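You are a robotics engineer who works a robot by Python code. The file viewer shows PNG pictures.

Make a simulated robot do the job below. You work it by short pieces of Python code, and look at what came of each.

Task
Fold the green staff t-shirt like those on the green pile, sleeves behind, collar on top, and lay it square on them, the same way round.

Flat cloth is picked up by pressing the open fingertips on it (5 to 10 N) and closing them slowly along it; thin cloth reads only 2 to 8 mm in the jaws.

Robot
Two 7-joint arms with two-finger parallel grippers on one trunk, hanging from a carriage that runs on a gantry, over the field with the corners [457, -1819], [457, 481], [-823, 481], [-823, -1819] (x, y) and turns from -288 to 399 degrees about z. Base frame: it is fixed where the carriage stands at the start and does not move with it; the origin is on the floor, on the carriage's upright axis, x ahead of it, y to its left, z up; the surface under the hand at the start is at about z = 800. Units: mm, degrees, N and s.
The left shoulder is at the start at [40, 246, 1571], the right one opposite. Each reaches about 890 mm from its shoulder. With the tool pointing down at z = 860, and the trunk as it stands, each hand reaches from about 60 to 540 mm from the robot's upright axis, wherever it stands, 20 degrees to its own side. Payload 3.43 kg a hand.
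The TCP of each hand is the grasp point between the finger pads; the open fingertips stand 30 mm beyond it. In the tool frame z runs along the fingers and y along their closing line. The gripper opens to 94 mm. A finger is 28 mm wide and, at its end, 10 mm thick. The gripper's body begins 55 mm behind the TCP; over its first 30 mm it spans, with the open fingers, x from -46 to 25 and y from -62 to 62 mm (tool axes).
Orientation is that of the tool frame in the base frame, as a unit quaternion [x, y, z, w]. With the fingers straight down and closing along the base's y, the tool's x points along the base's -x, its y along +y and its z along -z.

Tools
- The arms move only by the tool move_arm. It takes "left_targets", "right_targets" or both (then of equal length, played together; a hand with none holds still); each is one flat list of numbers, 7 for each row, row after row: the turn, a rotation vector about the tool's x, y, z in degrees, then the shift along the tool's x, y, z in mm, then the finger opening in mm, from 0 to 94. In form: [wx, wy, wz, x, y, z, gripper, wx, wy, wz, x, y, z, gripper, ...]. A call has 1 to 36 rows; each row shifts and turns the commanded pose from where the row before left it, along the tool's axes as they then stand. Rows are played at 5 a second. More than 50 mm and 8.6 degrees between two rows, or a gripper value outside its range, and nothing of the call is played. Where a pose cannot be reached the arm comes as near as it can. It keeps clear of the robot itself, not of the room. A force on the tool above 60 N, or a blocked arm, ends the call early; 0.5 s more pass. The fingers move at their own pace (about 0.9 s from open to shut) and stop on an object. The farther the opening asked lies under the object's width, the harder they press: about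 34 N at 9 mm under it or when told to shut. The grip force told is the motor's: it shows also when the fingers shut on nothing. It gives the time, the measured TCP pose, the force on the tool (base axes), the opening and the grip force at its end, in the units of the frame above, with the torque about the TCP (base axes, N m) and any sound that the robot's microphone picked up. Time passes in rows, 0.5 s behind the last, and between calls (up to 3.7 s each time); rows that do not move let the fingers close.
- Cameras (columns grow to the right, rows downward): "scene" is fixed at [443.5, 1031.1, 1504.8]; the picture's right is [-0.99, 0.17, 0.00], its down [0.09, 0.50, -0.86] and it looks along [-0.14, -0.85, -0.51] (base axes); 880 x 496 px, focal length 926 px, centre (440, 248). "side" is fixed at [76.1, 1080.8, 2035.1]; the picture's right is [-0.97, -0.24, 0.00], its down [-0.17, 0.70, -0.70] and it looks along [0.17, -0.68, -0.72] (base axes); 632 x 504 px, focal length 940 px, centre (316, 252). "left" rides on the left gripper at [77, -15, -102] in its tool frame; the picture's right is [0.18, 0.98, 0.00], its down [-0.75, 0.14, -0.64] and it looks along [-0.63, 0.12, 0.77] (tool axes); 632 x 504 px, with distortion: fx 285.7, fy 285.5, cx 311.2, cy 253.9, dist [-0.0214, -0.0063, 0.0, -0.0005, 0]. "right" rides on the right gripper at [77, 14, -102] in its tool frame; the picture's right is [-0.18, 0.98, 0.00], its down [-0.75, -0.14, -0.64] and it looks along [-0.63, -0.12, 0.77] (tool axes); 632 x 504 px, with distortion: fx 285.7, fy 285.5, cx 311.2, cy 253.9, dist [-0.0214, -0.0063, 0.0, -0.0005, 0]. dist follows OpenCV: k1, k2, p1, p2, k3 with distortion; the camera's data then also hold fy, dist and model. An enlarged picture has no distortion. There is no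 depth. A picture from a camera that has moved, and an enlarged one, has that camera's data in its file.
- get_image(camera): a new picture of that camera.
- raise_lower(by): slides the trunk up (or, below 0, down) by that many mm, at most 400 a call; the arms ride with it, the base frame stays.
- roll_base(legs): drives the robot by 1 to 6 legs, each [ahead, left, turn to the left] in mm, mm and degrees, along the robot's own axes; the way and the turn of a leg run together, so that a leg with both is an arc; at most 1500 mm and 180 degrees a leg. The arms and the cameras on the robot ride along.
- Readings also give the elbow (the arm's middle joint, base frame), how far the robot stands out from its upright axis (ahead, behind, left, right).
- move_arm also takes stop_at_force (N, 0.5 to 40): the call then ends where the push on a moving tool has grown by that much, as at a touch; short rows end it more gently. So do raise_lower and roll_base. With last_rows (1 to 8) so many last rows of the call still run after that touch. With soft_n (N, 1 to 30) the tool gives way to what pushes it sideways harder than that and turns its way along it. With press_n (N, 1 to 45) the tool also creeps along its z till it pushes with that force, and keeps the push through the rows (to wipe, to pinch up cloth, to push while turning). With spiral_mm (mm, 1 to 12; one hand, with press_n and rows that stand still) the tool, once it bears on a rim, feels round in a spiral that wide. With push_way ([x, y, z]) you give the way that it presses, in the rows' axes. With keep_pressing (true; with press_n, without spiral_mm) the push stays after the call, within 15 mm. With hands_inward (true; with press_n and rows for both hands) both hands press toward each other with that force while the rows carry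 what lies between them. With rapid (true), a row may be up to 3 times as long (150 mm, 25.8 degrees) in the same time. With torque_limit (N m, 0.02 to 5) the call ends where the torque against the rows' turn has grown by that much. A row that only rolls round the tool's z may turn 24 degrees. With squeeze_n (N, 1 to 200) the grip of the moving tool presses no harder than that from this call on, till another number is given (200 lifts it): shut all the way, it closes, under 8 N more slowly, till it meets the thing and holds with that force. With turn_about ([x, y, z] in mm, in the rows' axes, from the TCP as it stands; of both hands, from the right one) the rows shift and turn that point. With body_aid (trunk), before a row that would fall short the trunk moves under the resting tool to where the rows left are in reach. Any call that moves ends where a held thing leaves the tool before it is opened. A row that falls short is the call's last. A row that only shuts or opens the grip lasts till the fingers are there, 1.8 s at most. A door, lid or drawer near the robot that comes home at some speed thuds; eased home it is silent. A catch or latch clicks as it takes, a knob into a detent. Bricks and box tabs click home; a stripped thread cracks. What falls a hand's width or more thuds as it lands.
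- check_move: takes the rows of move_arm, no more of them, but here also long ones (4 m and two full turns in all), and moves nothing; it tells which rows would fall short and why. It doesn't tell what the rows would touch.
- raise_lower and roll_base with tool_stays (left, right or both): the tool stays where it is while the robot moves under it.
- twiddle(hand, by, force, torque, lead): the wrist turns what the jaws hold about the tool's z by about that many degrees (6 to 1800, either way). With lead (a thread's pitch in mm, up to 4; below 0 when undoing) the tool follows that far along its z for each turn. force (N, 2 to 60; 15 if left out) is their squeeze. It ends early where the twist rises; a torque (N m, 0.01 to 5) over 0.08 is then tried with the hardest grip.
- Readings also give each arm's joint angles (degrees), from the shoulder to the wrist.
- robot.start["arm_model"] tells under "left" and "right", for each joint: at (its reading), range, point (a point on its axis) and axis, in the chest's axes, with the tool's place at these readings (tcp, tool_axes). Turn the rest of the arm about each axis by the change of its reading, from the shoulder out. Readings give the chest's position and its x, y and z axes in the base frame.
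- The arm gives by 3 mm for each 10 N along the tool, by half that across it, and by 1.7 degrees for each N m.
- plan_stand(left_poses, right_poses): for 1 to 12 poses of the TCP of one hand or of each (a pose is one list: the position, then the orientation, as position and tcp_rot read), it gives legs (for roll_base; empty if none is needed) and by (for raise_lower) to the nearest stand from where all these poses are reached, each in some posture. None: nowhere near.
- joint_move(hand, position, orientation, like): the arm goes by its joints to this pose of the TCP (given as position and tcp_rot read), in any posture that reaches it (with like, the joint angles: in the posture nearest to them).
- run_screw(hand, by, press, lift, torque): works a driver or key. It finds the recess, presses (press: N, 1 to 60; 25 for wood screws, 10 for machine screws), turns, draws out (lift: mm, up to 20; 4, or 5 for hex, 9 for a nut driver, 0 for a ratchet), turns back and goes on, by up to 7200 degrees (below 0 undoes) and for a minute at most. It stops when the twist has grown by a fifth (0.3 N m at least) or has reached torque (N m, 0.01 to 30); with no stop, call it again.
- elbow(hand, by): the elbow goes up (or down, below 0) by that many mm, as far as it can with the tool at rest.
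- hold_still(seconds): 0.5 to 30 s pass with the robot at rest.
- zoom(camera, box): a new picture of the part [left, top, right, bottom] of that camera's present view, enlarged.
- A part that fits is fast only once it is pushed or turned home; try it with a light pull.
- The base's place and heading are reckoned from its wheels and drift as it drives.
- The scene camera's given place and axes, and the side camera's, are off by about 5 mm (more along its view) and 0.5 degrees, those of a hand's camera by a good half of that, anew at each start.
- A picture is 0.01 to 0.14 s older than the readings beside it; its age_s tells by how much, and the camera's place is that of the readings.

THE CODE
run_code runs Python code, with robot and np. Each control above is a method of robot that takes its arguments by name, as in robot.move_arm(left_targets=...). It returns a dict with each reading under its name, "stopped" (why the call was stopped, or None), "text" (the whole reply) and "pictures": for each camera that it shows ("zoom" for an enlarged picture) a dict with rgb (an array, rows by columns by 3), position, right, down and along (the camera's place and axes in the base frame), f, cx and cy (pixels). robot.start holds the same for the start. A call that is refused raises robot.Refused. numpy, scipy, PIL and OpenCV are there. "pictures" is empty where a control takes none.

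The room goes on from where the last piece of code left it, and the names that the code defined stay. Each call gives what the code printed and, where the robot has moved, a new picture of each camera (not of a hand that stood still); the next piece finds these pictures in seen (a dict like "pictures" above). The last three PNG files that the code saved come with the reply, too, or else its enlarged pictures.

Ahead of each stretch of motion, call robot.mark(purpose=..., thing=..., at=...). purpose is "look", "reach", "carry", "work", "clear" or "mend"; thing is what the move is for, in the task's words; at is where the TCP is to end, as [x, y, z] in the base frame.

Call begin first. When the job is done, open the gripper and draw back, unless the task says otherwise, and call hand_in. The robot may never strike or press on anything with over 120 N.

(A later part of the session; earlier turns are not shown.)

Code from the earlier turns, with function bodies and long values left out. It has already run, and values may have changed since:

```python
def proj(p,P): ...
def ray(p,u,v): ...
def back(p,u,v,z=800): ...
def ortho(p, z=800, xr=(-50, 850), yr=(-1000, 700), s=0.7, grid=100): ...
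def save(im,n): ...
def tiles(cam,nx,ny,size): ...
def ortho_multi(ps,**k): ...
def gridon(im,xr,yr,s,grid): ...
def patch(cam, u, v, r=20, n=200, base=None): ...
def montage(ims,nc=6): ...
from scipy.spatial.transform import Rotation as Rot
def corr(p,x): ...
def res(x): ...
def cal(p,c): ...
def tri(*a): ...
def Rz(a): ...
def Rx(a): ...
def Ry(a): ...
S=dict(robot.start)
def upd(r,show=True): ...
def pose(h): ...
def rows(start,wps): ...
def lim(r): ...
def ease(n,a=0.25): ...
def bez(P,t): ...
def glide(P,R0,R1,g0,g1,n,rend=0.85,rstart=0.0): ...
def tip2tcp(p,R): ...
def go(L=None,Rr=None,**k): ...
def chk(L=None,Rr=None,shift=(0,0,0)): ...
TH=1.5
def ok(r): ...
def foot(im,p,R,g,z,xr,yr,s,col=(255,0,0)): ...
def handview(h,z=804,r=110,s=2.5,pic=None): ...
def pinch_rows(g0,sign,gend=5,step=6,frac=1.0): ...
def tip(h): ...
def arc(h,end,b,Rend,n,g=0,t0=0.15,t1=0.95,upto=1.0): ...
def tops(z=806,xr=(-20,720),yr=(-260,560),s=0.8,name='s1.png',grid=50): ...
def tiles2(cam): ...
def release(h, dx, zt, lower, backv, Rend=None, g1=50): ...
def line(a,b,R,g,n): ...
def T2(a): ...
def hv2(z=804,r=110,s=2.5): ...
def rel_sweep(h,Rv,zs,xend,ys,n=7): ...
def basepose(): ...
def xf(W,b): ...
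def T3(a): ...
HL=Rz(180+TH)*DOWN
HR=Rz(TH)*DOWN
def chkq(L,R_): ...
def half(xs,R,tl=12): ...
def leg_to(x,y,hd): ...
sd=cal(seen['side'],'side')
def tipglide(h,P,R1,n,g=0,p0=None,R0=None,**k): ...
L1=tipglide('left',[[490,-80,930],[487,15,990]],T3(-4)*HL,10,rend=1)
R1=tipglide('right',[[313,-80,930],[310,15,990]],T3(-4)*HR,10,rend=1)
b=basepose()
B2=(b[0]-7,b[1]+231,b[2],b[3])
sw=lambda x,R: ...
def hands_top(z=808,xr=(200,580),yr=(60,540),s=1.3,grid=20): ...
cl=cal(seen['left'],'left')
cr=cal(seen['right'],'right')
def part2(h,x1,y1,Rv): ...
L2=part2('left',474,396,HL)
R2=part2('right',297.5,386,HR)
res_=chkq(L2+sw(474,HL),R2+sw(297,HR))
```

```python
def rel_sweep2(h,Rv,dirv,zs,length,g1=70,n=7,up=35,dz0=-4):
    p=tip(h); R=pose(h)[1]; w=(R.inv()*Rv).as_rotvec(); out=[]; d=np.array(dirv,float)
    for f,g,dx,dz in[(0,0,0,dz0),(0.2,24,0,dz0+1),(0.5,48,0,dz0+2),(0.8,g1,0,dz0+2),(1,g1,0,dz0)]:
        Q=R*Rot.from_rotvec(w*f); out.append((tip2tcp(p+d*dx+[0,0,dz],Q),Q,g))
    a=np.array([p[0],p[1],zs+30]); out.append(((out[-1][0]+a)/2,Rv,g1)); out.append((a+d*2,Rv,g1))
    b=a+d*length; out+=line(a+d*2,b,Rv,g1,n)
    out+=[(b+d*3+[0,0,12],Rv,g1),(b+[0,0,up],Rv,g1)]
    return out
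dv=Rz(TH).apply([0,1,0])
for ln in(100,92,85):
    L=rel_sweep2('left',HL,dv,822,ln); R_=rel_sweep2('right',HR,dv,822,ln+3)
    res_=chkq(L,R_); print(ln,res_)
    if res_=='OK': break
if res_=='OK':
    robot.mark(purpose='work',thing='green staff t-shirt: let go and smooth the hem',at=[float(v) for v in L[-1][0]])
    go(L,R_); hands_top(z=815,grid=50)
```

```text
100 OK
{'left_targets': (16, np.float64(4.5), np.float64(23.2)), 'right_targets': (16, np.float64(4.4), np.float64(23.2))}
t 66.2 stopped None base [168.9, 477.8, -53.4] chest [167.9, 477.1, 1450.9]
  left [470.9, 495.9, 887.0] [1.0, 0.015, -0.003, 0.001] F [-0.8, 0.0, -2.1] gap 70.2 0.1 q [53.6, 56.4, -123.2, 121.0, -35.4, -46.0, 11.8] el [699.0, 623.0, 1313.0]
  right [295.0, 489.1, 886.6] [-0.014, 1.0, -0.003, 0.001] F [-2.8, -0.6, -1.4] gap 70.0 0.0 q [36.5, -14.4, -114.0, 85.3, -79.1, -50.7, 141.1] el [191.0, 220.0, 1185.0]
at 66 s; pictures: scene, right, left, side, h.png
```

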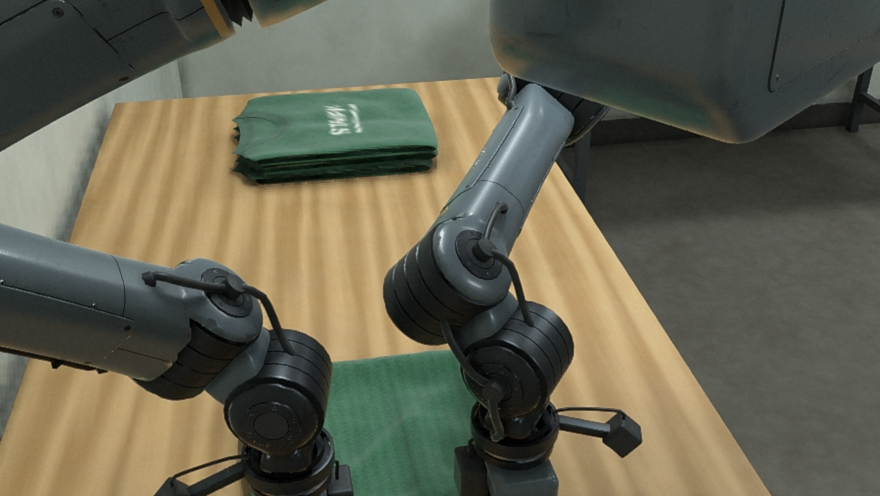

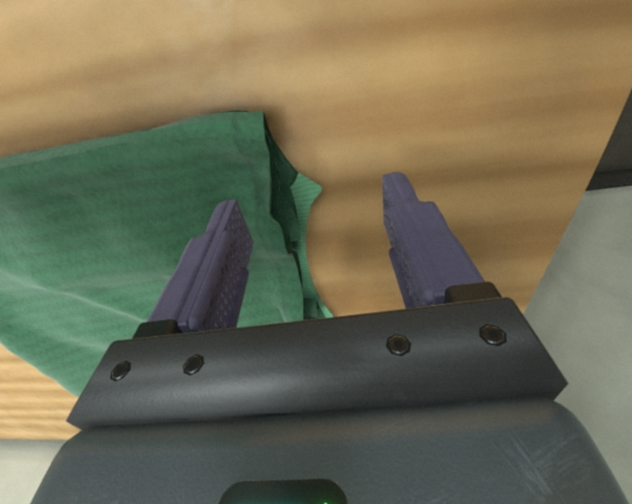

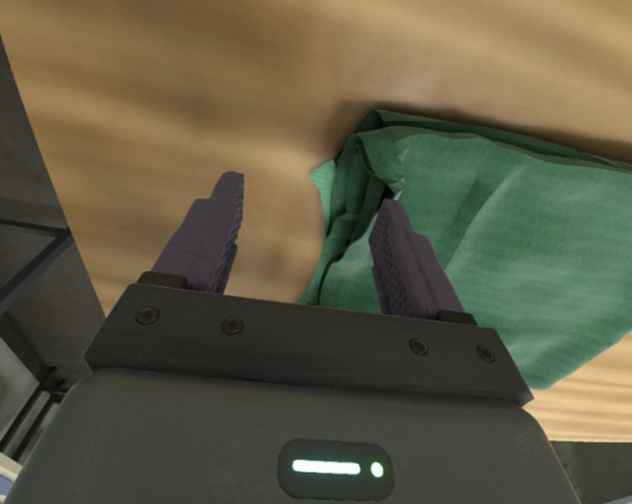

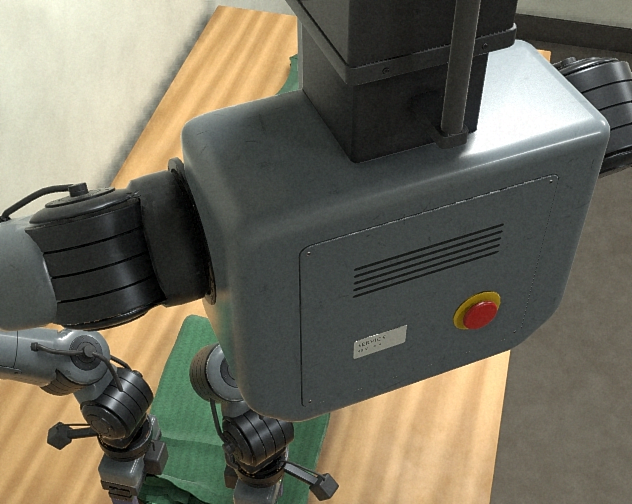

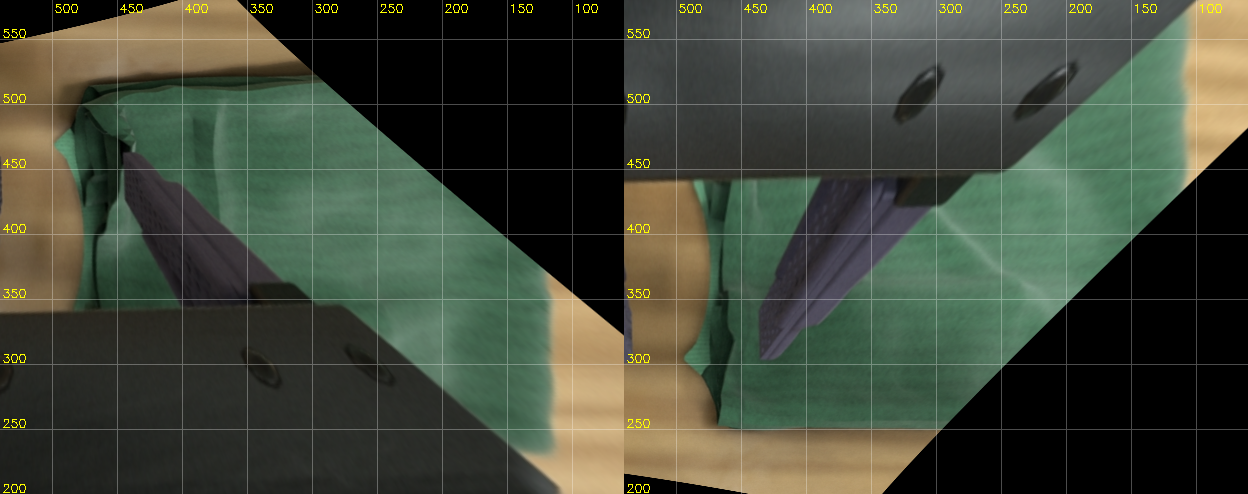

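```python
za=robot.zoom(camera='left',box=[270,85,560,316])['pictures']['zoom']; zb=robot.zoom(camera='right',box=[100,90,390,321])['pictures']['zoom']
save(np.hstack([za['rgb'],zb['rgb']]),'a.png')
zc=robot.zoom(camera='side',box=[110,392,250,504])['pictures']['zoom']; save(zc['rgb'],'b.png')
```

```text
at 66 s; pictures: a.png, b.png
```

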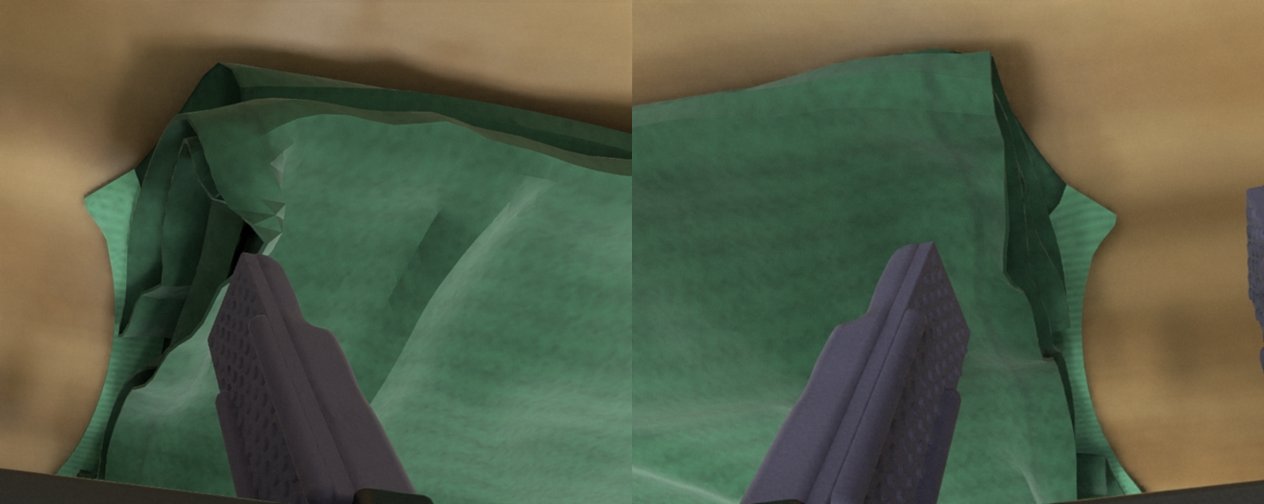

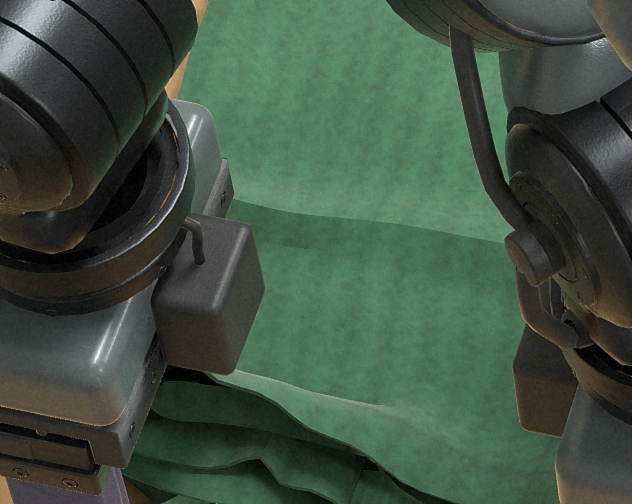

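```python
za=robot.zoom(camera='left',box=[330,120,456,220])['pictures']['zoom']; save(za['rgb'],'a.png')
zb=robot.zoom(camera='left',box=[290,170,470,314])['pictures']['zoom']; save(zb['rgb'],'b.png')
zc=robot.zoom(camera='side',box=[100,434,188,504])['pictures']['zoom']; save(zc['rgb'],'c.png')
p,R=pose('left'); print(proj(cal(zc,'side'),np.array([p+R.apply([dx,35,30]) for dx in(-14,14)])))
```

```text
[[428.03764264 285.16789754]
 [293.06653353 258.49720439]]
at 66 s; pictures: a.png, b.png, c.png
```

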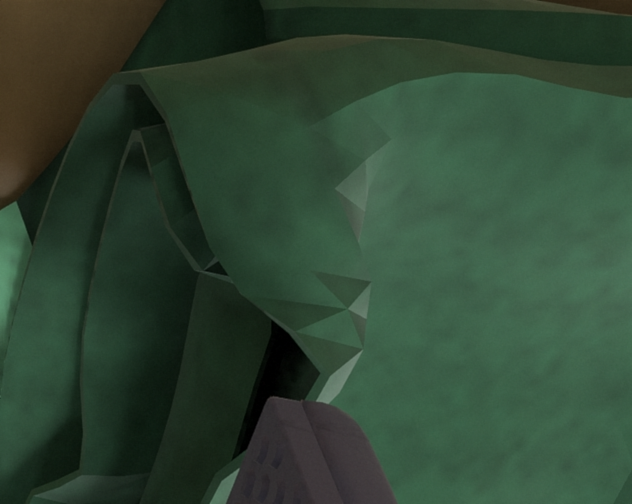

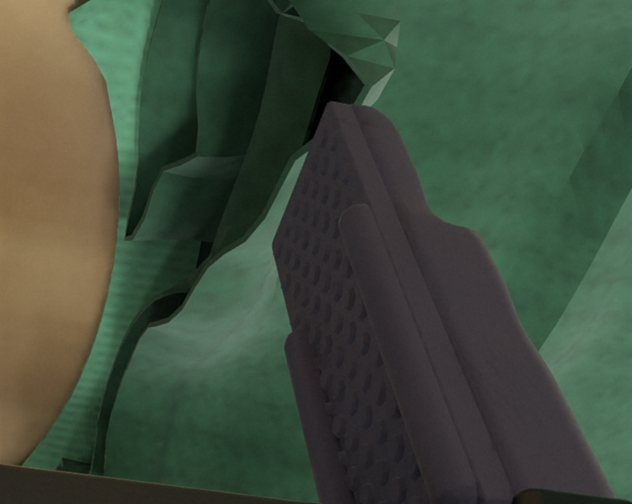

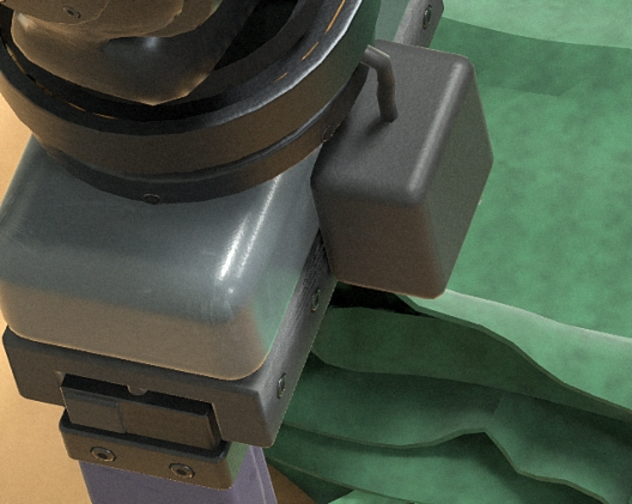

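```python
A=cal(za,'left'); B=cal(zb,'left'); Cc=cal(zc,'side')
edge_side=np.array([(385,290),(410,300),(470,325),(525,352),(570,385),(632,412)],float)
es=np.vstack([np.linspace(a,b,30) for a,b in zip(edge_side[:-1],edge_side[1:])])
for uv in[(310,145),(292,165),(270,205),(245,240),(205,265),(180,312),(150,325)]:
    best=None
    for e in es:
        X,rs=tri((B,*uv),(Cc,*e)); c=np.abs(rs[1]).sum()
        if best is None or c<best[0]: best=(c,X,e)
    print(uv,best[0].round(1),best[1],best[2].round(0))
print('finger tip inner edge',[ (p+R.apply([dx,35,30])).round(1) for dx in(-14,14)])
for z in(820,830,840,850): print(z,back(A,322,372,z).round(0),back(A,365,348,z).round(0))
```

```text
(310, 145) 0.7 [469.3 457.5 846. ] [385. 290.]
(292, 165) 0.1 [453.7 451.4 826.5] [481. 331.]
(270, 205) 0.1 [458.1 460.9 848.9] [431. 309.]
(245, 240) 0.1 [446.8 460.9 844.2] [487. 333.]
(205, 265) 2.0 [421.9 458.1 820.5] [623. 408.]
(180, 312) 0.2 [427.5 467.5 844.1] [568. 384.]
(150, 325) 12.2 [425.9 471.8 848.5] [570. 385.]
finger tip inner edge [array([457.8, 460.4, 857.2]), array([485.8, 461.3, 857. ])]
820 [470. 442. 820.] [474. 438. 820.]
830 [474. 446. 830.] [479. 442. 830.]
840 [479. 450. 840.] [483. 447. 840.]
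850 [484. 455. 850.] [487. 451. 850.]
at 66 s; pictures: none, as the robot has not moved
```

```python
pL,qL=pose('left'); pR,qR=pose('right')
gL=np.array([478,172,872.]); gR=np.array([308,165,872.])
L=glide([pL,pL+[0,0,60],[478,190,935],gL],qL,HL,70,62,15)
R_=glide([pR,pR+[0,0,50],[308,185,930],gR],qR,HR,70,62,15)
res_=chkq(L,R_); print(res_); print(np.array([l[0] for l in L]).round(0)[:6])
if res_=='OK':
    robot.mark(purpose='reach',thing='green staff t-shirt: folded end',at=[478,172,872])
    go(L[:4],R_[:4])
```

```text
OK
[[471. 494. 895.]
 [471. 483. 906.]
 [472. 462. 915.]
 [472. 434. 921.]
 [473. 405. 925.]
 [474. 377. 926.]]
{'left_targets': (4, np.float64(0.0), np.float64(28.7)), 'right_targets': (4, np.float64(0.0), np.float64(28.2))}
t 68.0 stopped None base [168.9, 477.8, -53.4] chest [168.0, 477.1, 1450.4]
  left [472.5, 433.5, 920.9] [1.0, 0.015, -0.002, -0.003] F [-2.2, -0.4, 0.5] gap 67.2 0.0 q [59.5, 49.4, -116.5, 122.0, -53.7, -41.5, 28.6] el [701.0, 572.0, 1316.0]
  right [298.0, 425.0, 916.4] [-0.013, 1.0, 0.0, -0.002] F [-2.5, -0.3, -0.8] gap 67.0 0.1 q [50.4, -10.3, -116.0, 97.0, -78.3, -40.5, 147.2] el [210.0, 155.0, 1230.0]
at 68 s; pictures: scene, right, left, side
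```

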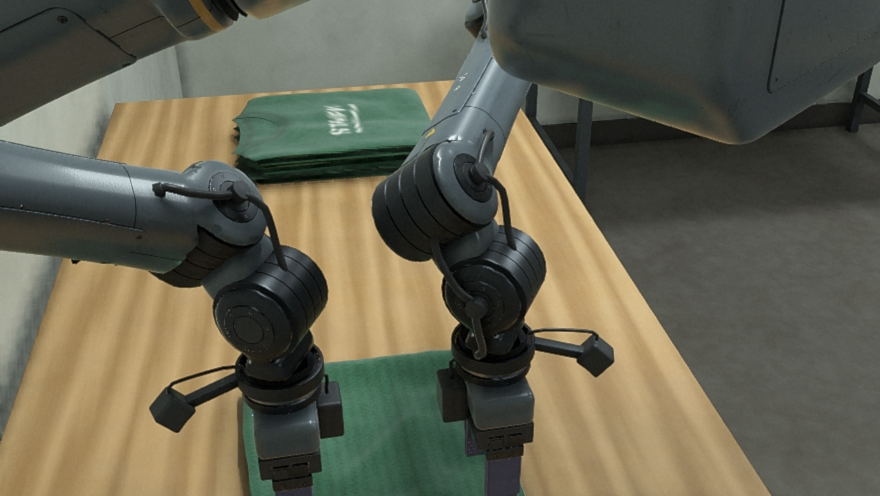

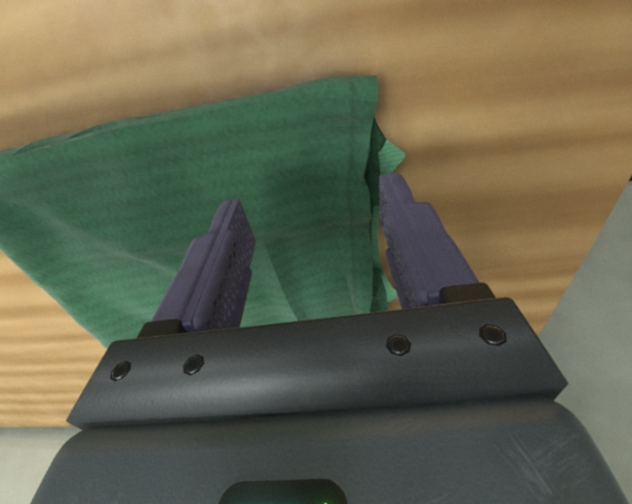

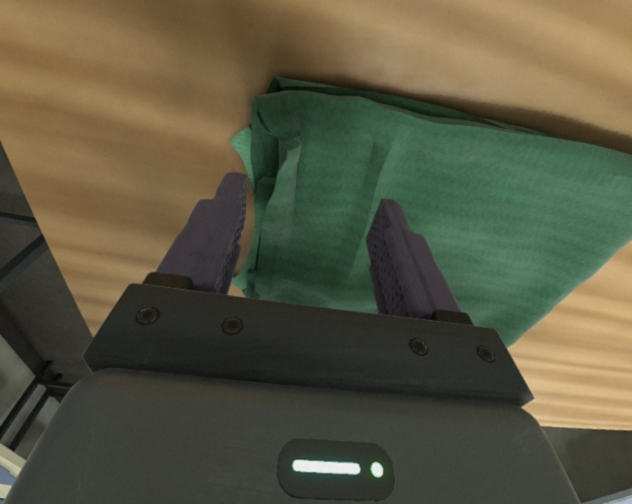

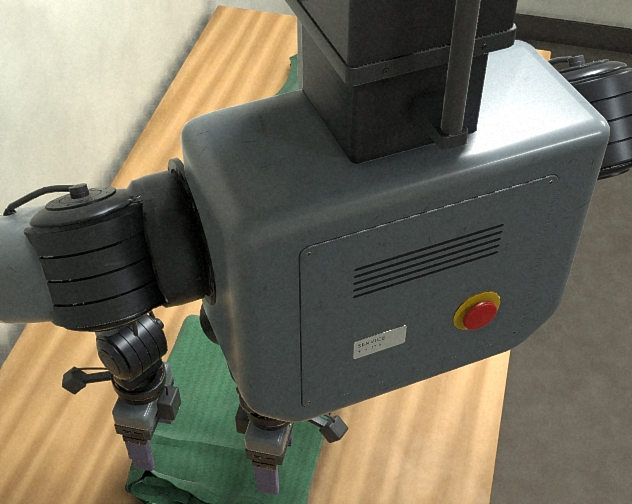

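```python
go(L[4:],R_[4:]); hv2(818)
save(robot.zoom(camera='side',box=[110,392,330,504])['pictures']['zoom']['rgb'],'a.png')
```

```text
{'left_targets': (11, np.float64(0.4), np.float64(28.7)), 'right_targets': (11, np.float64(0.4), np.float64(28.3))}
t 70.5 stopped None base [168.9, 477.8, -53.4] chest [168.0, 477.1, 1450.8]
  left [477.7, 171.6, 872.9] [1.0, 0.011, 0.0, 0.0] F [-0.8, -1.0, 2.2] gap 61.2 0.0 q [62.3, 13.0, -107.5, 71.4, -58.8, -18.2, 22.4] el [603.0, 383.0, 1286.0]
  right [307.1, 164.4, 872.1] [-0.014, 1.0, 0.0, 0.001] F [-3.3, 0.4, 0.2] gap 61.0 0.0 q [65.1, 16.3, -118.7, 91.0, -54.1, -24.5, 107.8] el [114.0, 20.0, 1297.0]
at 71 s; pictures: scene, right, left, side, h.png, a.png
```

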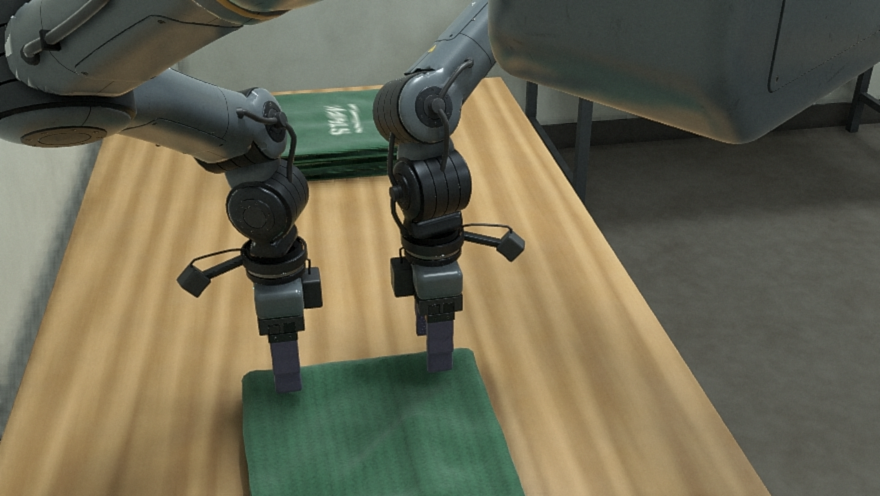

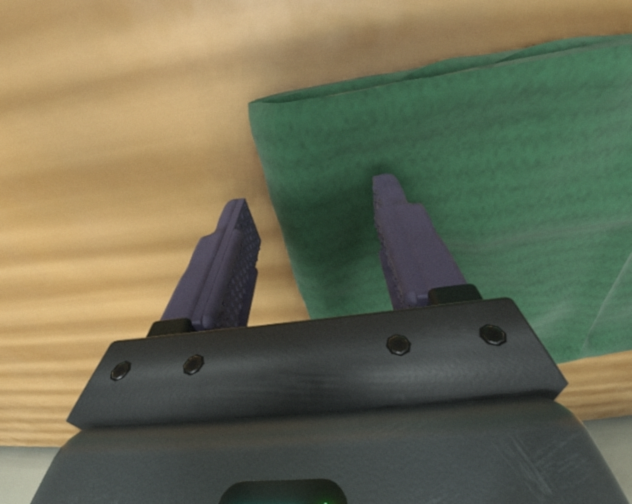

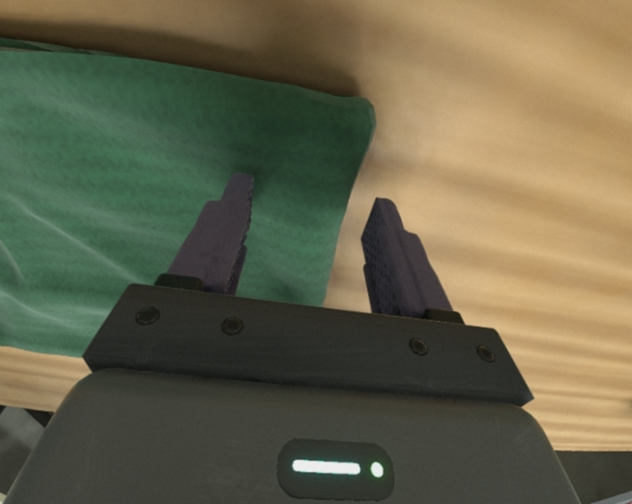

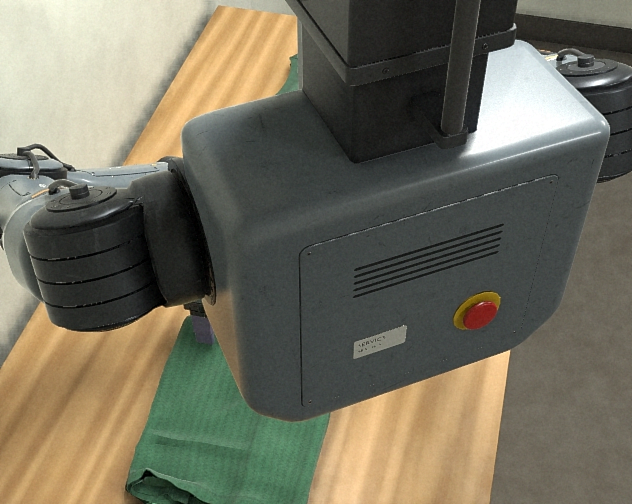

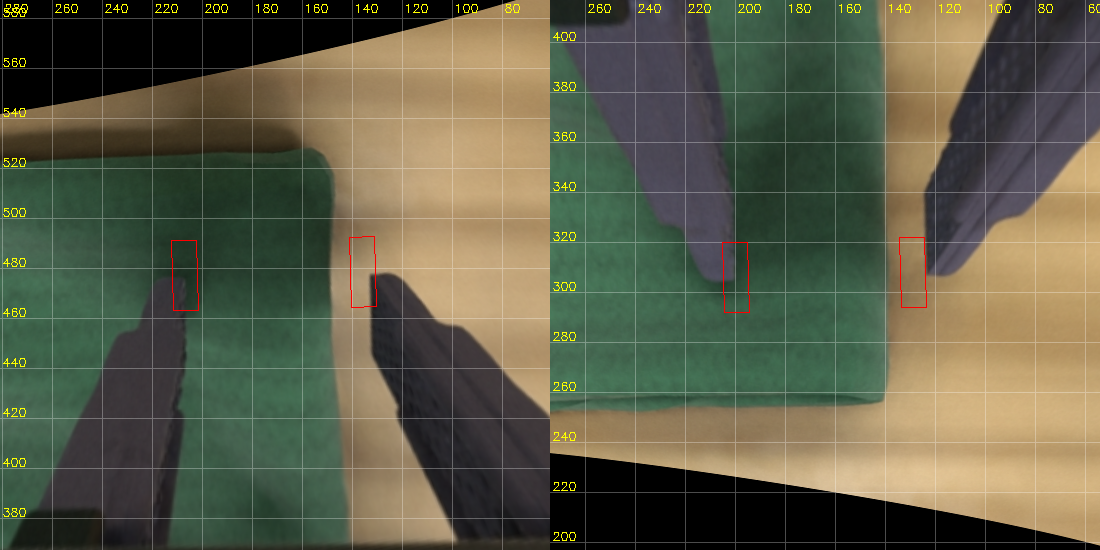

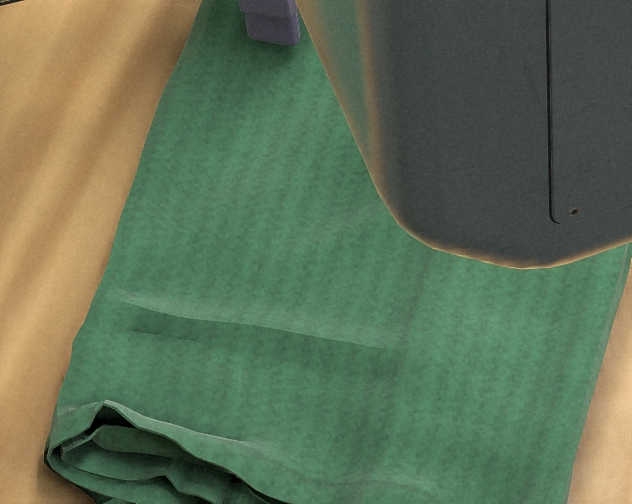

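```python
robot.mark(purpose='reach',thing='green staff t-shirt: pinch the folded end',at=[477,215,839])
go([((477,186,864),HL,62),((477,192,853),HL,62),((477,192,842),HL,62)],[((307,179,864),HR,62),((307,185,853),HR,62),((307,185,842),HR,62)])
st=[0,0,0,0,0,0,62]*3
def pinch2(g0,sign,gend,frac=1.15):
    out=[]; g=g0
    while g-6>=gend+2:
        g-=6; out+=[0,0,0,0,sign*frac*3,0,g]
    out+=[0,0,0,0,sign*frac*(g-gend)/2,0,max(gend-4,0)]
    return out+[0]*14
r=upd(robot.move_arm(left_targets=st+pinch2(62,-1,16),right_targets=st+pinch2(62,1,16),press_n=9))
save(np.hstack([robot.zoom(camera=h,box=[190,70,430,262])['pictures']['zoom']['rgb'] for h in('left','right')]),'z.png')
save(robot.zoom(camera='scene',box=[220,320,530,495])['pictures']['zoom']['rgb'],'a.png')
```

```text
{'left_targets': (3, np.float64(0.2), np.float64(16.9)), 'right_targets': (3, np.float64(0.2), np.float64(16.7))}
t 71.6 stopped None base [168.9, 477.8, -53.4] chest [168.1, 476.9, 1450.9]
  left [476.7, 191.7, 842.5] [1.0, 0.016, 0.0, 0.002] F [-0.2, -1.2, 2.8] gap 61.2 0.2 q [59.1, 14.0, -109.1, 70.5, -54.7, -19.8, 20.7] el [601.0, 395.0, 1270.0]
  right [307.7, 185.5, 842.1] [-0.014, 1.0, -0.001, 0.001] F [-1.9, -0.2, 1.5] gap 61.0 0.0 q [61.5, 13.0, -120.6, 86.6, -51.0, -25.7, 107.1] el [125.0, 37.0, 1277.0]
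t 79.3 stopped None base [168.9, 477.8, -53.4] chest [168.4, 476.1, 1450.8]
  left [476.4, 213.8, 839.1] [1.0, 0.014, 0.0, 0.004] F [-1.3, -2.6, 9.8] gap 8.6 21.2 q [58.2, 17.3, -109.5, 75.3, -53.5, -22.3, 21.1] el [613.0, 412.0, 1267.0]
  right [308.5, 208.4, 838.8] [-0.011, 1.0, -0.002, 0.0] F [-1.9, -4.3, 6.5] gap 8.5 18.1 q [59.4, 11.3, -119.9, 86.7, -52.2, -28.1, 109.2] el [130.0, 48.0, 1266.0]
at 81 s; pictures: scene, right, left, side, z.png, a.png
```

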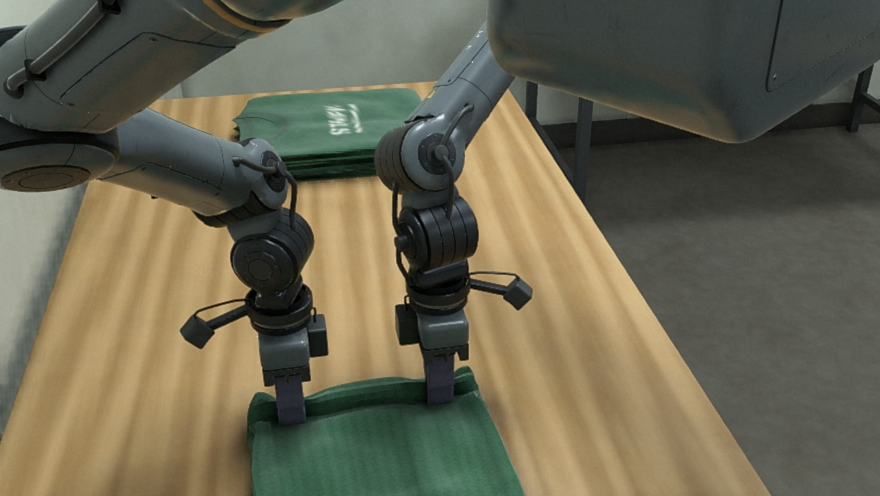

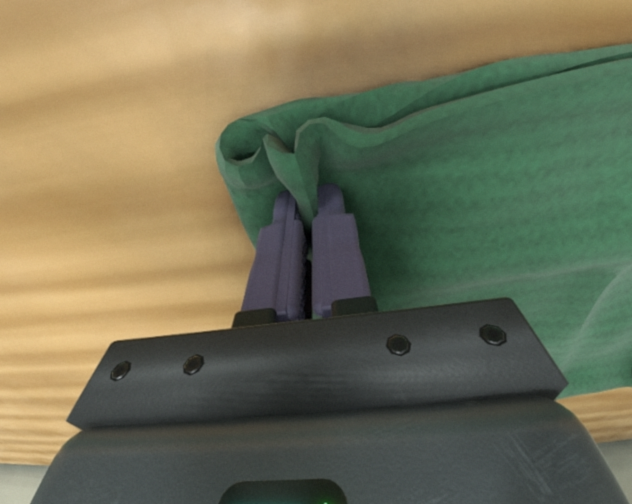

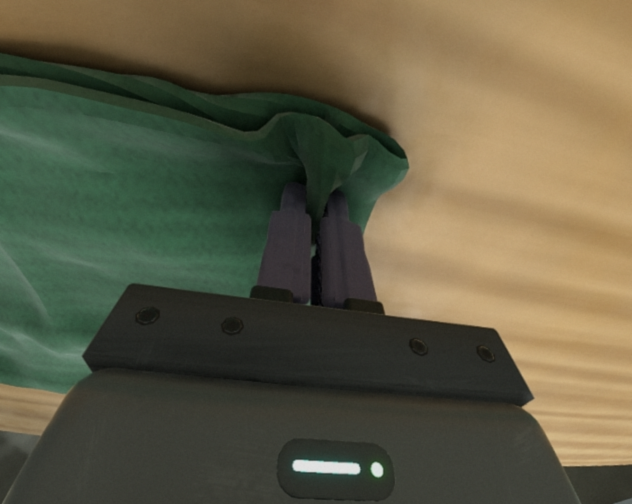

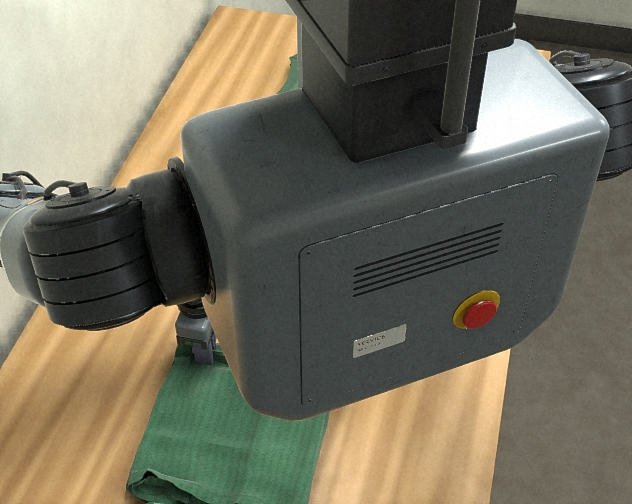

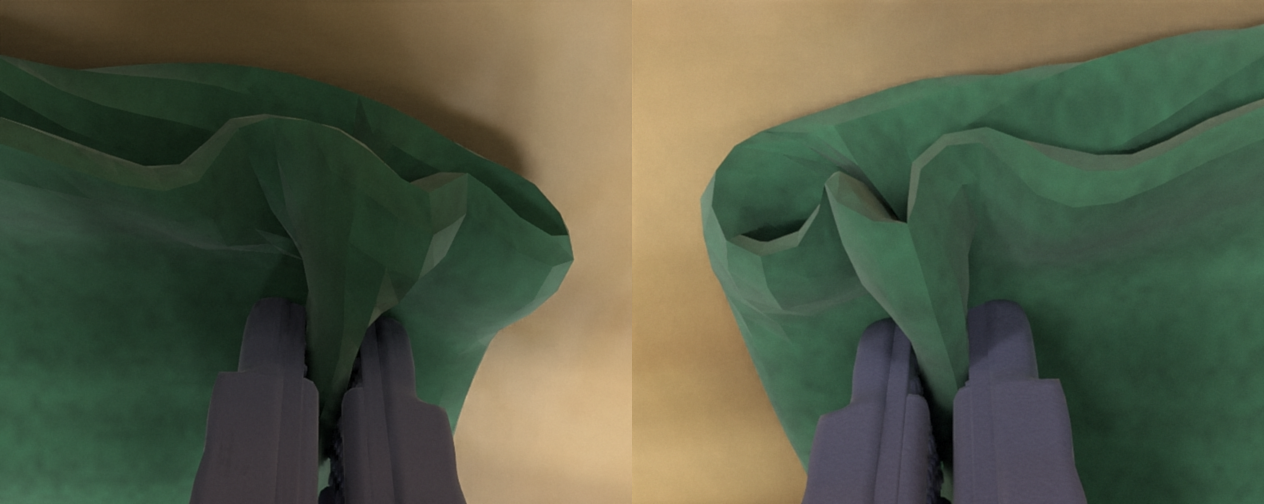

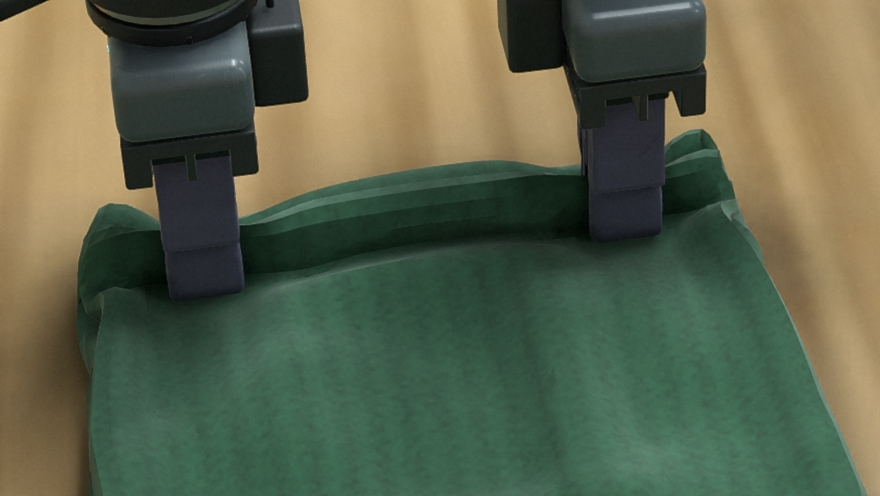

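```python
robot.mark(purpose='mend',thing='green staff t-shirt: undo the pinch that caught only the top half',at=[477,184,839])
def unp(sign):
    out=[]; g=8.5
    for g1 in(17,26,35,44,54,64):
        out+=[0,0,0,0,sign*(g1-g)/2*1.1,0,g1]; g=g1
    return out
r=upd(robot.move_arm(left_targets=unp(1),right_targets=unp(-1),press_n=6))
pL,qL=pose('left'); pR,qR=pose('right')
robot.mark(purpose='mend',thing='green staff t-shirt: regrip the folded end from the table',at=[477,170,864])
go([(pL+[0,0,12],T3(2)*HL,64),(pL+[0,-8,22],T3(5)*HL,64),(np.array([477,168,864.]),T3(8)*HL,64)],[(pR+[0,0,12],T3(2)*HR,64),(pR+[0,-8,22],T3(5)*HR,64),(np.array([307,161,864.]),T3(8)*HR,64)])
hv2(816)
save(robot.zoom(camera='scene',box=[220,320,530,495])['pictures']['zoom']['rgb'],'a.png')
```

```text
t 83.0 stopped None base [168.9, 477.8, -53.4] chest [168.2, 477.3, 1450.7]
  left [477.1, 188.5, 838.8] [1.0, 0.013, 0.002, -0.002] F [-0.7, 2.3, 5.7] gap 64.0 0.1 q [58.6, 12.9, -108.6, 68.3, -55.1, -19.4, 19.5] el [595.0, 392.0, 1267.0]
  right [308.3, 182.6, 839.1] [-0.012, 1.0, 0.001, 0.002] F [-1.7, 1.6, 6.6] gap 63.8 0.0 q [60.7, 13.6, -119.5, 85.6, -51.0, -25.7, 105.6] el [121.0, 38.0, 1273.0]
{'left_targets': (3, np.float64(3.0), np.float64(12.9)), 'right_targets': (3, np.float64(3.0), np.float64(14.0))}
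t 84.3 stopped None base [168.9, 477.8, -53.4] chest [168.1, 477.3, 1450.7]
  left [477.6, 167.6, 863.7] [0.998, 0.014, -0.003, -0.065] F [-0.5, -1.4, -0.7] gap 64.0 0.0 q [61.1, 5.7, -106.7, 57.9, -65.6, -11.8, 19.1] el [567.0, 358.0, 1279.0]
  right [306.2, 159.3, 861.9] [-0.013, 0.998, 0.067, -0.003] F [-2.5, -0.2, -1.1] gap 64.1 0.1 q [63.4, 18.7, -116.5, 86.4, -51.8, -15.4, 100.6] el [99.0, 17.0, 1291.0]
at 84 s; pictures: scene, right, left, side, h.png, a.png
```

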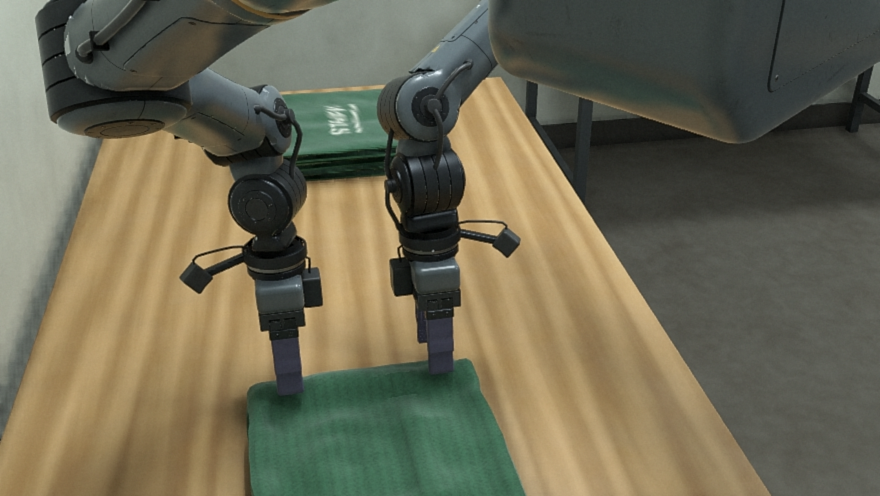

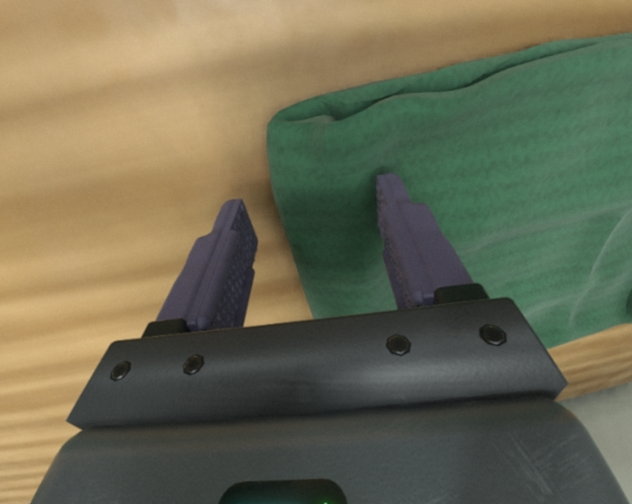

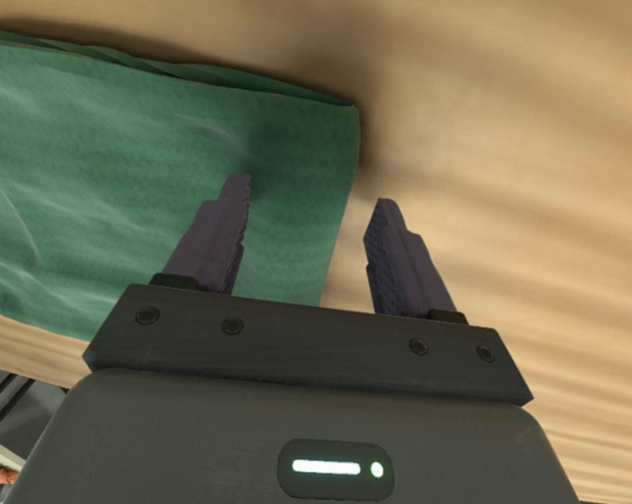

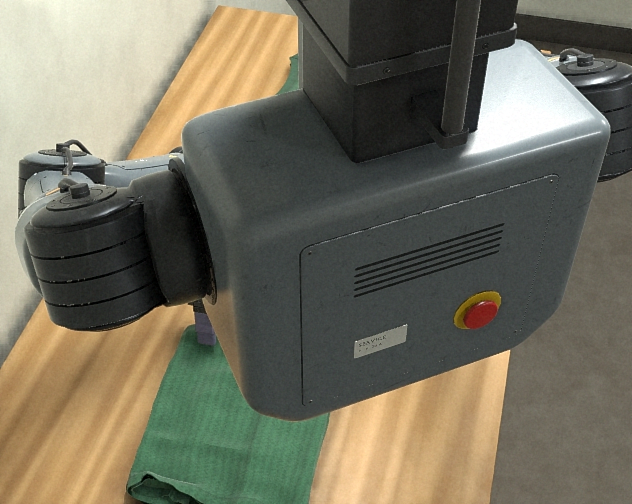

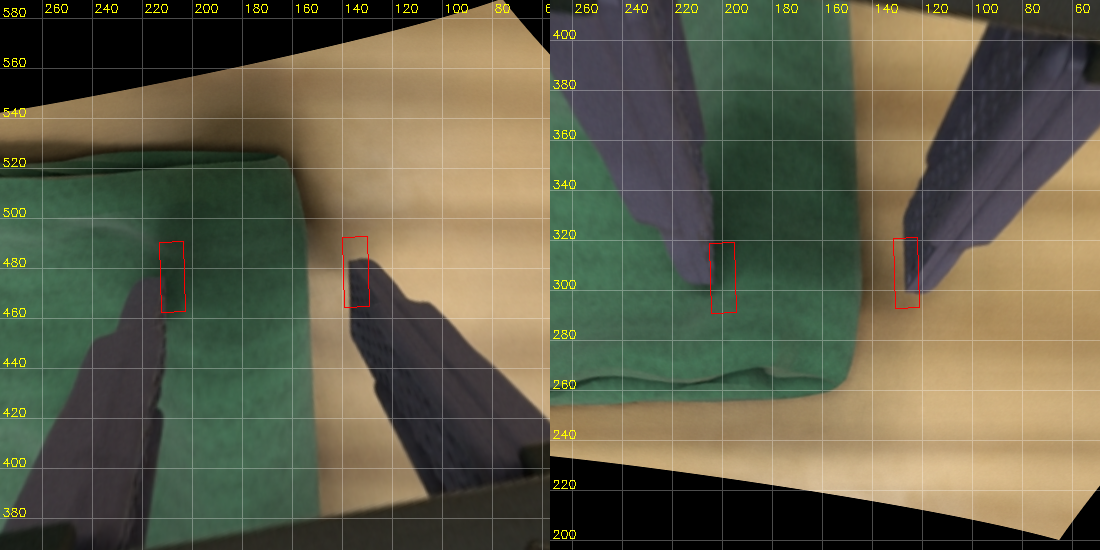

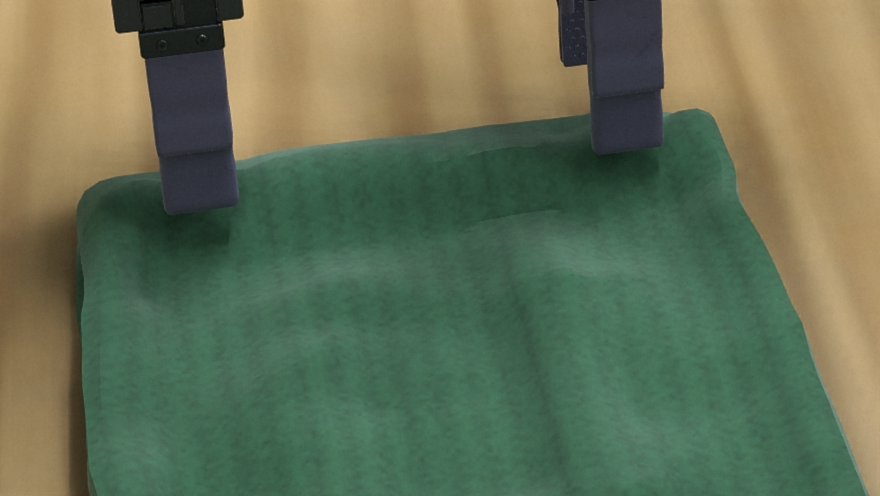

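```python
def scoop(I,g,Rv,amax=20,dh=10.3):
    a=min(amax,np.degrees(np.arcsin(dh/(g+9)))); R=T3(a)*Rv
    u=T3(a).apply(Rz(TH).apply([0,-1,0]))
    return (tip2tcp(np.array(I,float)+u*g/2,R),R,g)
IL=np.array([476.5,211,812.5]); IR=np.array([306.5,202,812.5])
gs=[58,52,46,40,34,28,23,19]
def scoop_rows(I,Rv):
    w0=scoop(I,64,Rv); W=[w0]*3
    for k,g in enumerate(gs): W.append(scoop(I+[0,0.35*(k+1),0],g,Rv))
    e=scoop(I+[0,3,0],14,Rv); W+=[(e[0],e[1],0)]
    e=scoop(I+[0,3.2,0],12,Rv); W+=[(e[0],e[1],0)]
    return rows(w0[:2],W),W
aL=[scoop(IL+[0,-2,14],64,HL),scoop(IL+[0,0,5],64,HL),scoop(IL,64,HL)]; aR=[scoop(IR+[0,-2,14],64,HR),scoop(IR+[0,0,5],64,HR),scoop(IR,64,HR)]
rl,WL=scoop_rows(IL,HL); rr,WR=scoop_rows(IR,HR)
print(np.array([w[0] for w in WL]).round(1)); res_=chkq(aL+WL,aR+WR); print(res_)
if res_=='OK':
    robot.mark(purpose='mend',thing='green staff t-shirt: grip the whole folded end',at=[float(v) for v in WL[-1][0]])
    go(aL,aR)
    r=upd(robot.move_arm(left_targets=rl,right_targets=rr,press_n=8))
    save(np.hstack([robot.zoom(camera=h,box=[190,70,430,262])['pictures']['zoom']['rgb'] for h in('left','right')]),'z.png')
    save(robot.zoom(camera='scene',box=[220,320,530,495])['pictures']['zoom']['rgb'],'a.png')
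    print(tip('left'),tip('right'))
```

```text
[[477.4 175.1 837.7]
 [477.4 175.1 837.7]
 [477.4 175.1 837.7]
 [477.4 178.1 837.7]
 [477.3 181.  837.7]
 [477.2 183.8 837.7]
 [477.2 186.5 837.6]
 [477.1 189.1 837.6]
 [477.1 191.3 837.4]
 [477.  192.9 837.2]
 [477.  194.6 837.4]
 [476.9 197.2 838.3]
 [476.9 198.3 838.6]]
OK
{'left_targets': (3, np.float64(0.7), np.float64(13.2)), 'right_targets': (3, np.float64(0.5), np.float64(11.4))}
t 85.4 stopped None base [168.9, 477.8, -53.4] chest [168.1, 477.0, 1450.8]
  left [477.1, 174.6, 837.4] [0.997, 0.014, -0.002, -0.07] F [-1.1, -0.4, 2.8] gap 64.0 0.1 q [58.5, 3.9, -108.1, 52.8, -63.1, -11.3, 16.5] el [554.0, 359.0, 1265.0]
  right [307.7, 166.6, 838.2] [-0.013, 0.997, 0.071, -0.002] F [-1.6, 0.6, 0.4] gap 64.1 0.0 q [60.6, 16.9, -116.9, 82.0, -49.5, -15.0, 98.4] el [104.0, 29.0, 1275.0]
t 88.9 stopped None base [169.0, 477.8, -53.4] chest [168.3, 476.7, 1450.8]
  left [476.6, 197.2, 834.7] [0.985, 0.012, 0.0, -0.173] F [-2.4, -1.5, 3.1] gap 10.9 32.7 q [56.5, -6.4, -111.2, 33.4, -73.2, -2.3, 10.7] el [498.0, 333.0, 1257.0]
  right [307.8, 188.8, 835.0] [-0.013, 0.985, 0.175, -0.001] F [-1.9, -2.1, 2.9] gap 13.7 33.4 q [58.0, 17.6, -114.3, 77.8, -48.8, -2.8, 93.3] el [97.0, 32.9, 1264.0]
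[476.47547711 207.42125407 806.49520503] [307.60459931 199.13118219 806.8356876 ]
at 89 s; pictures: scene, right, left, side, z.png, a.png
```

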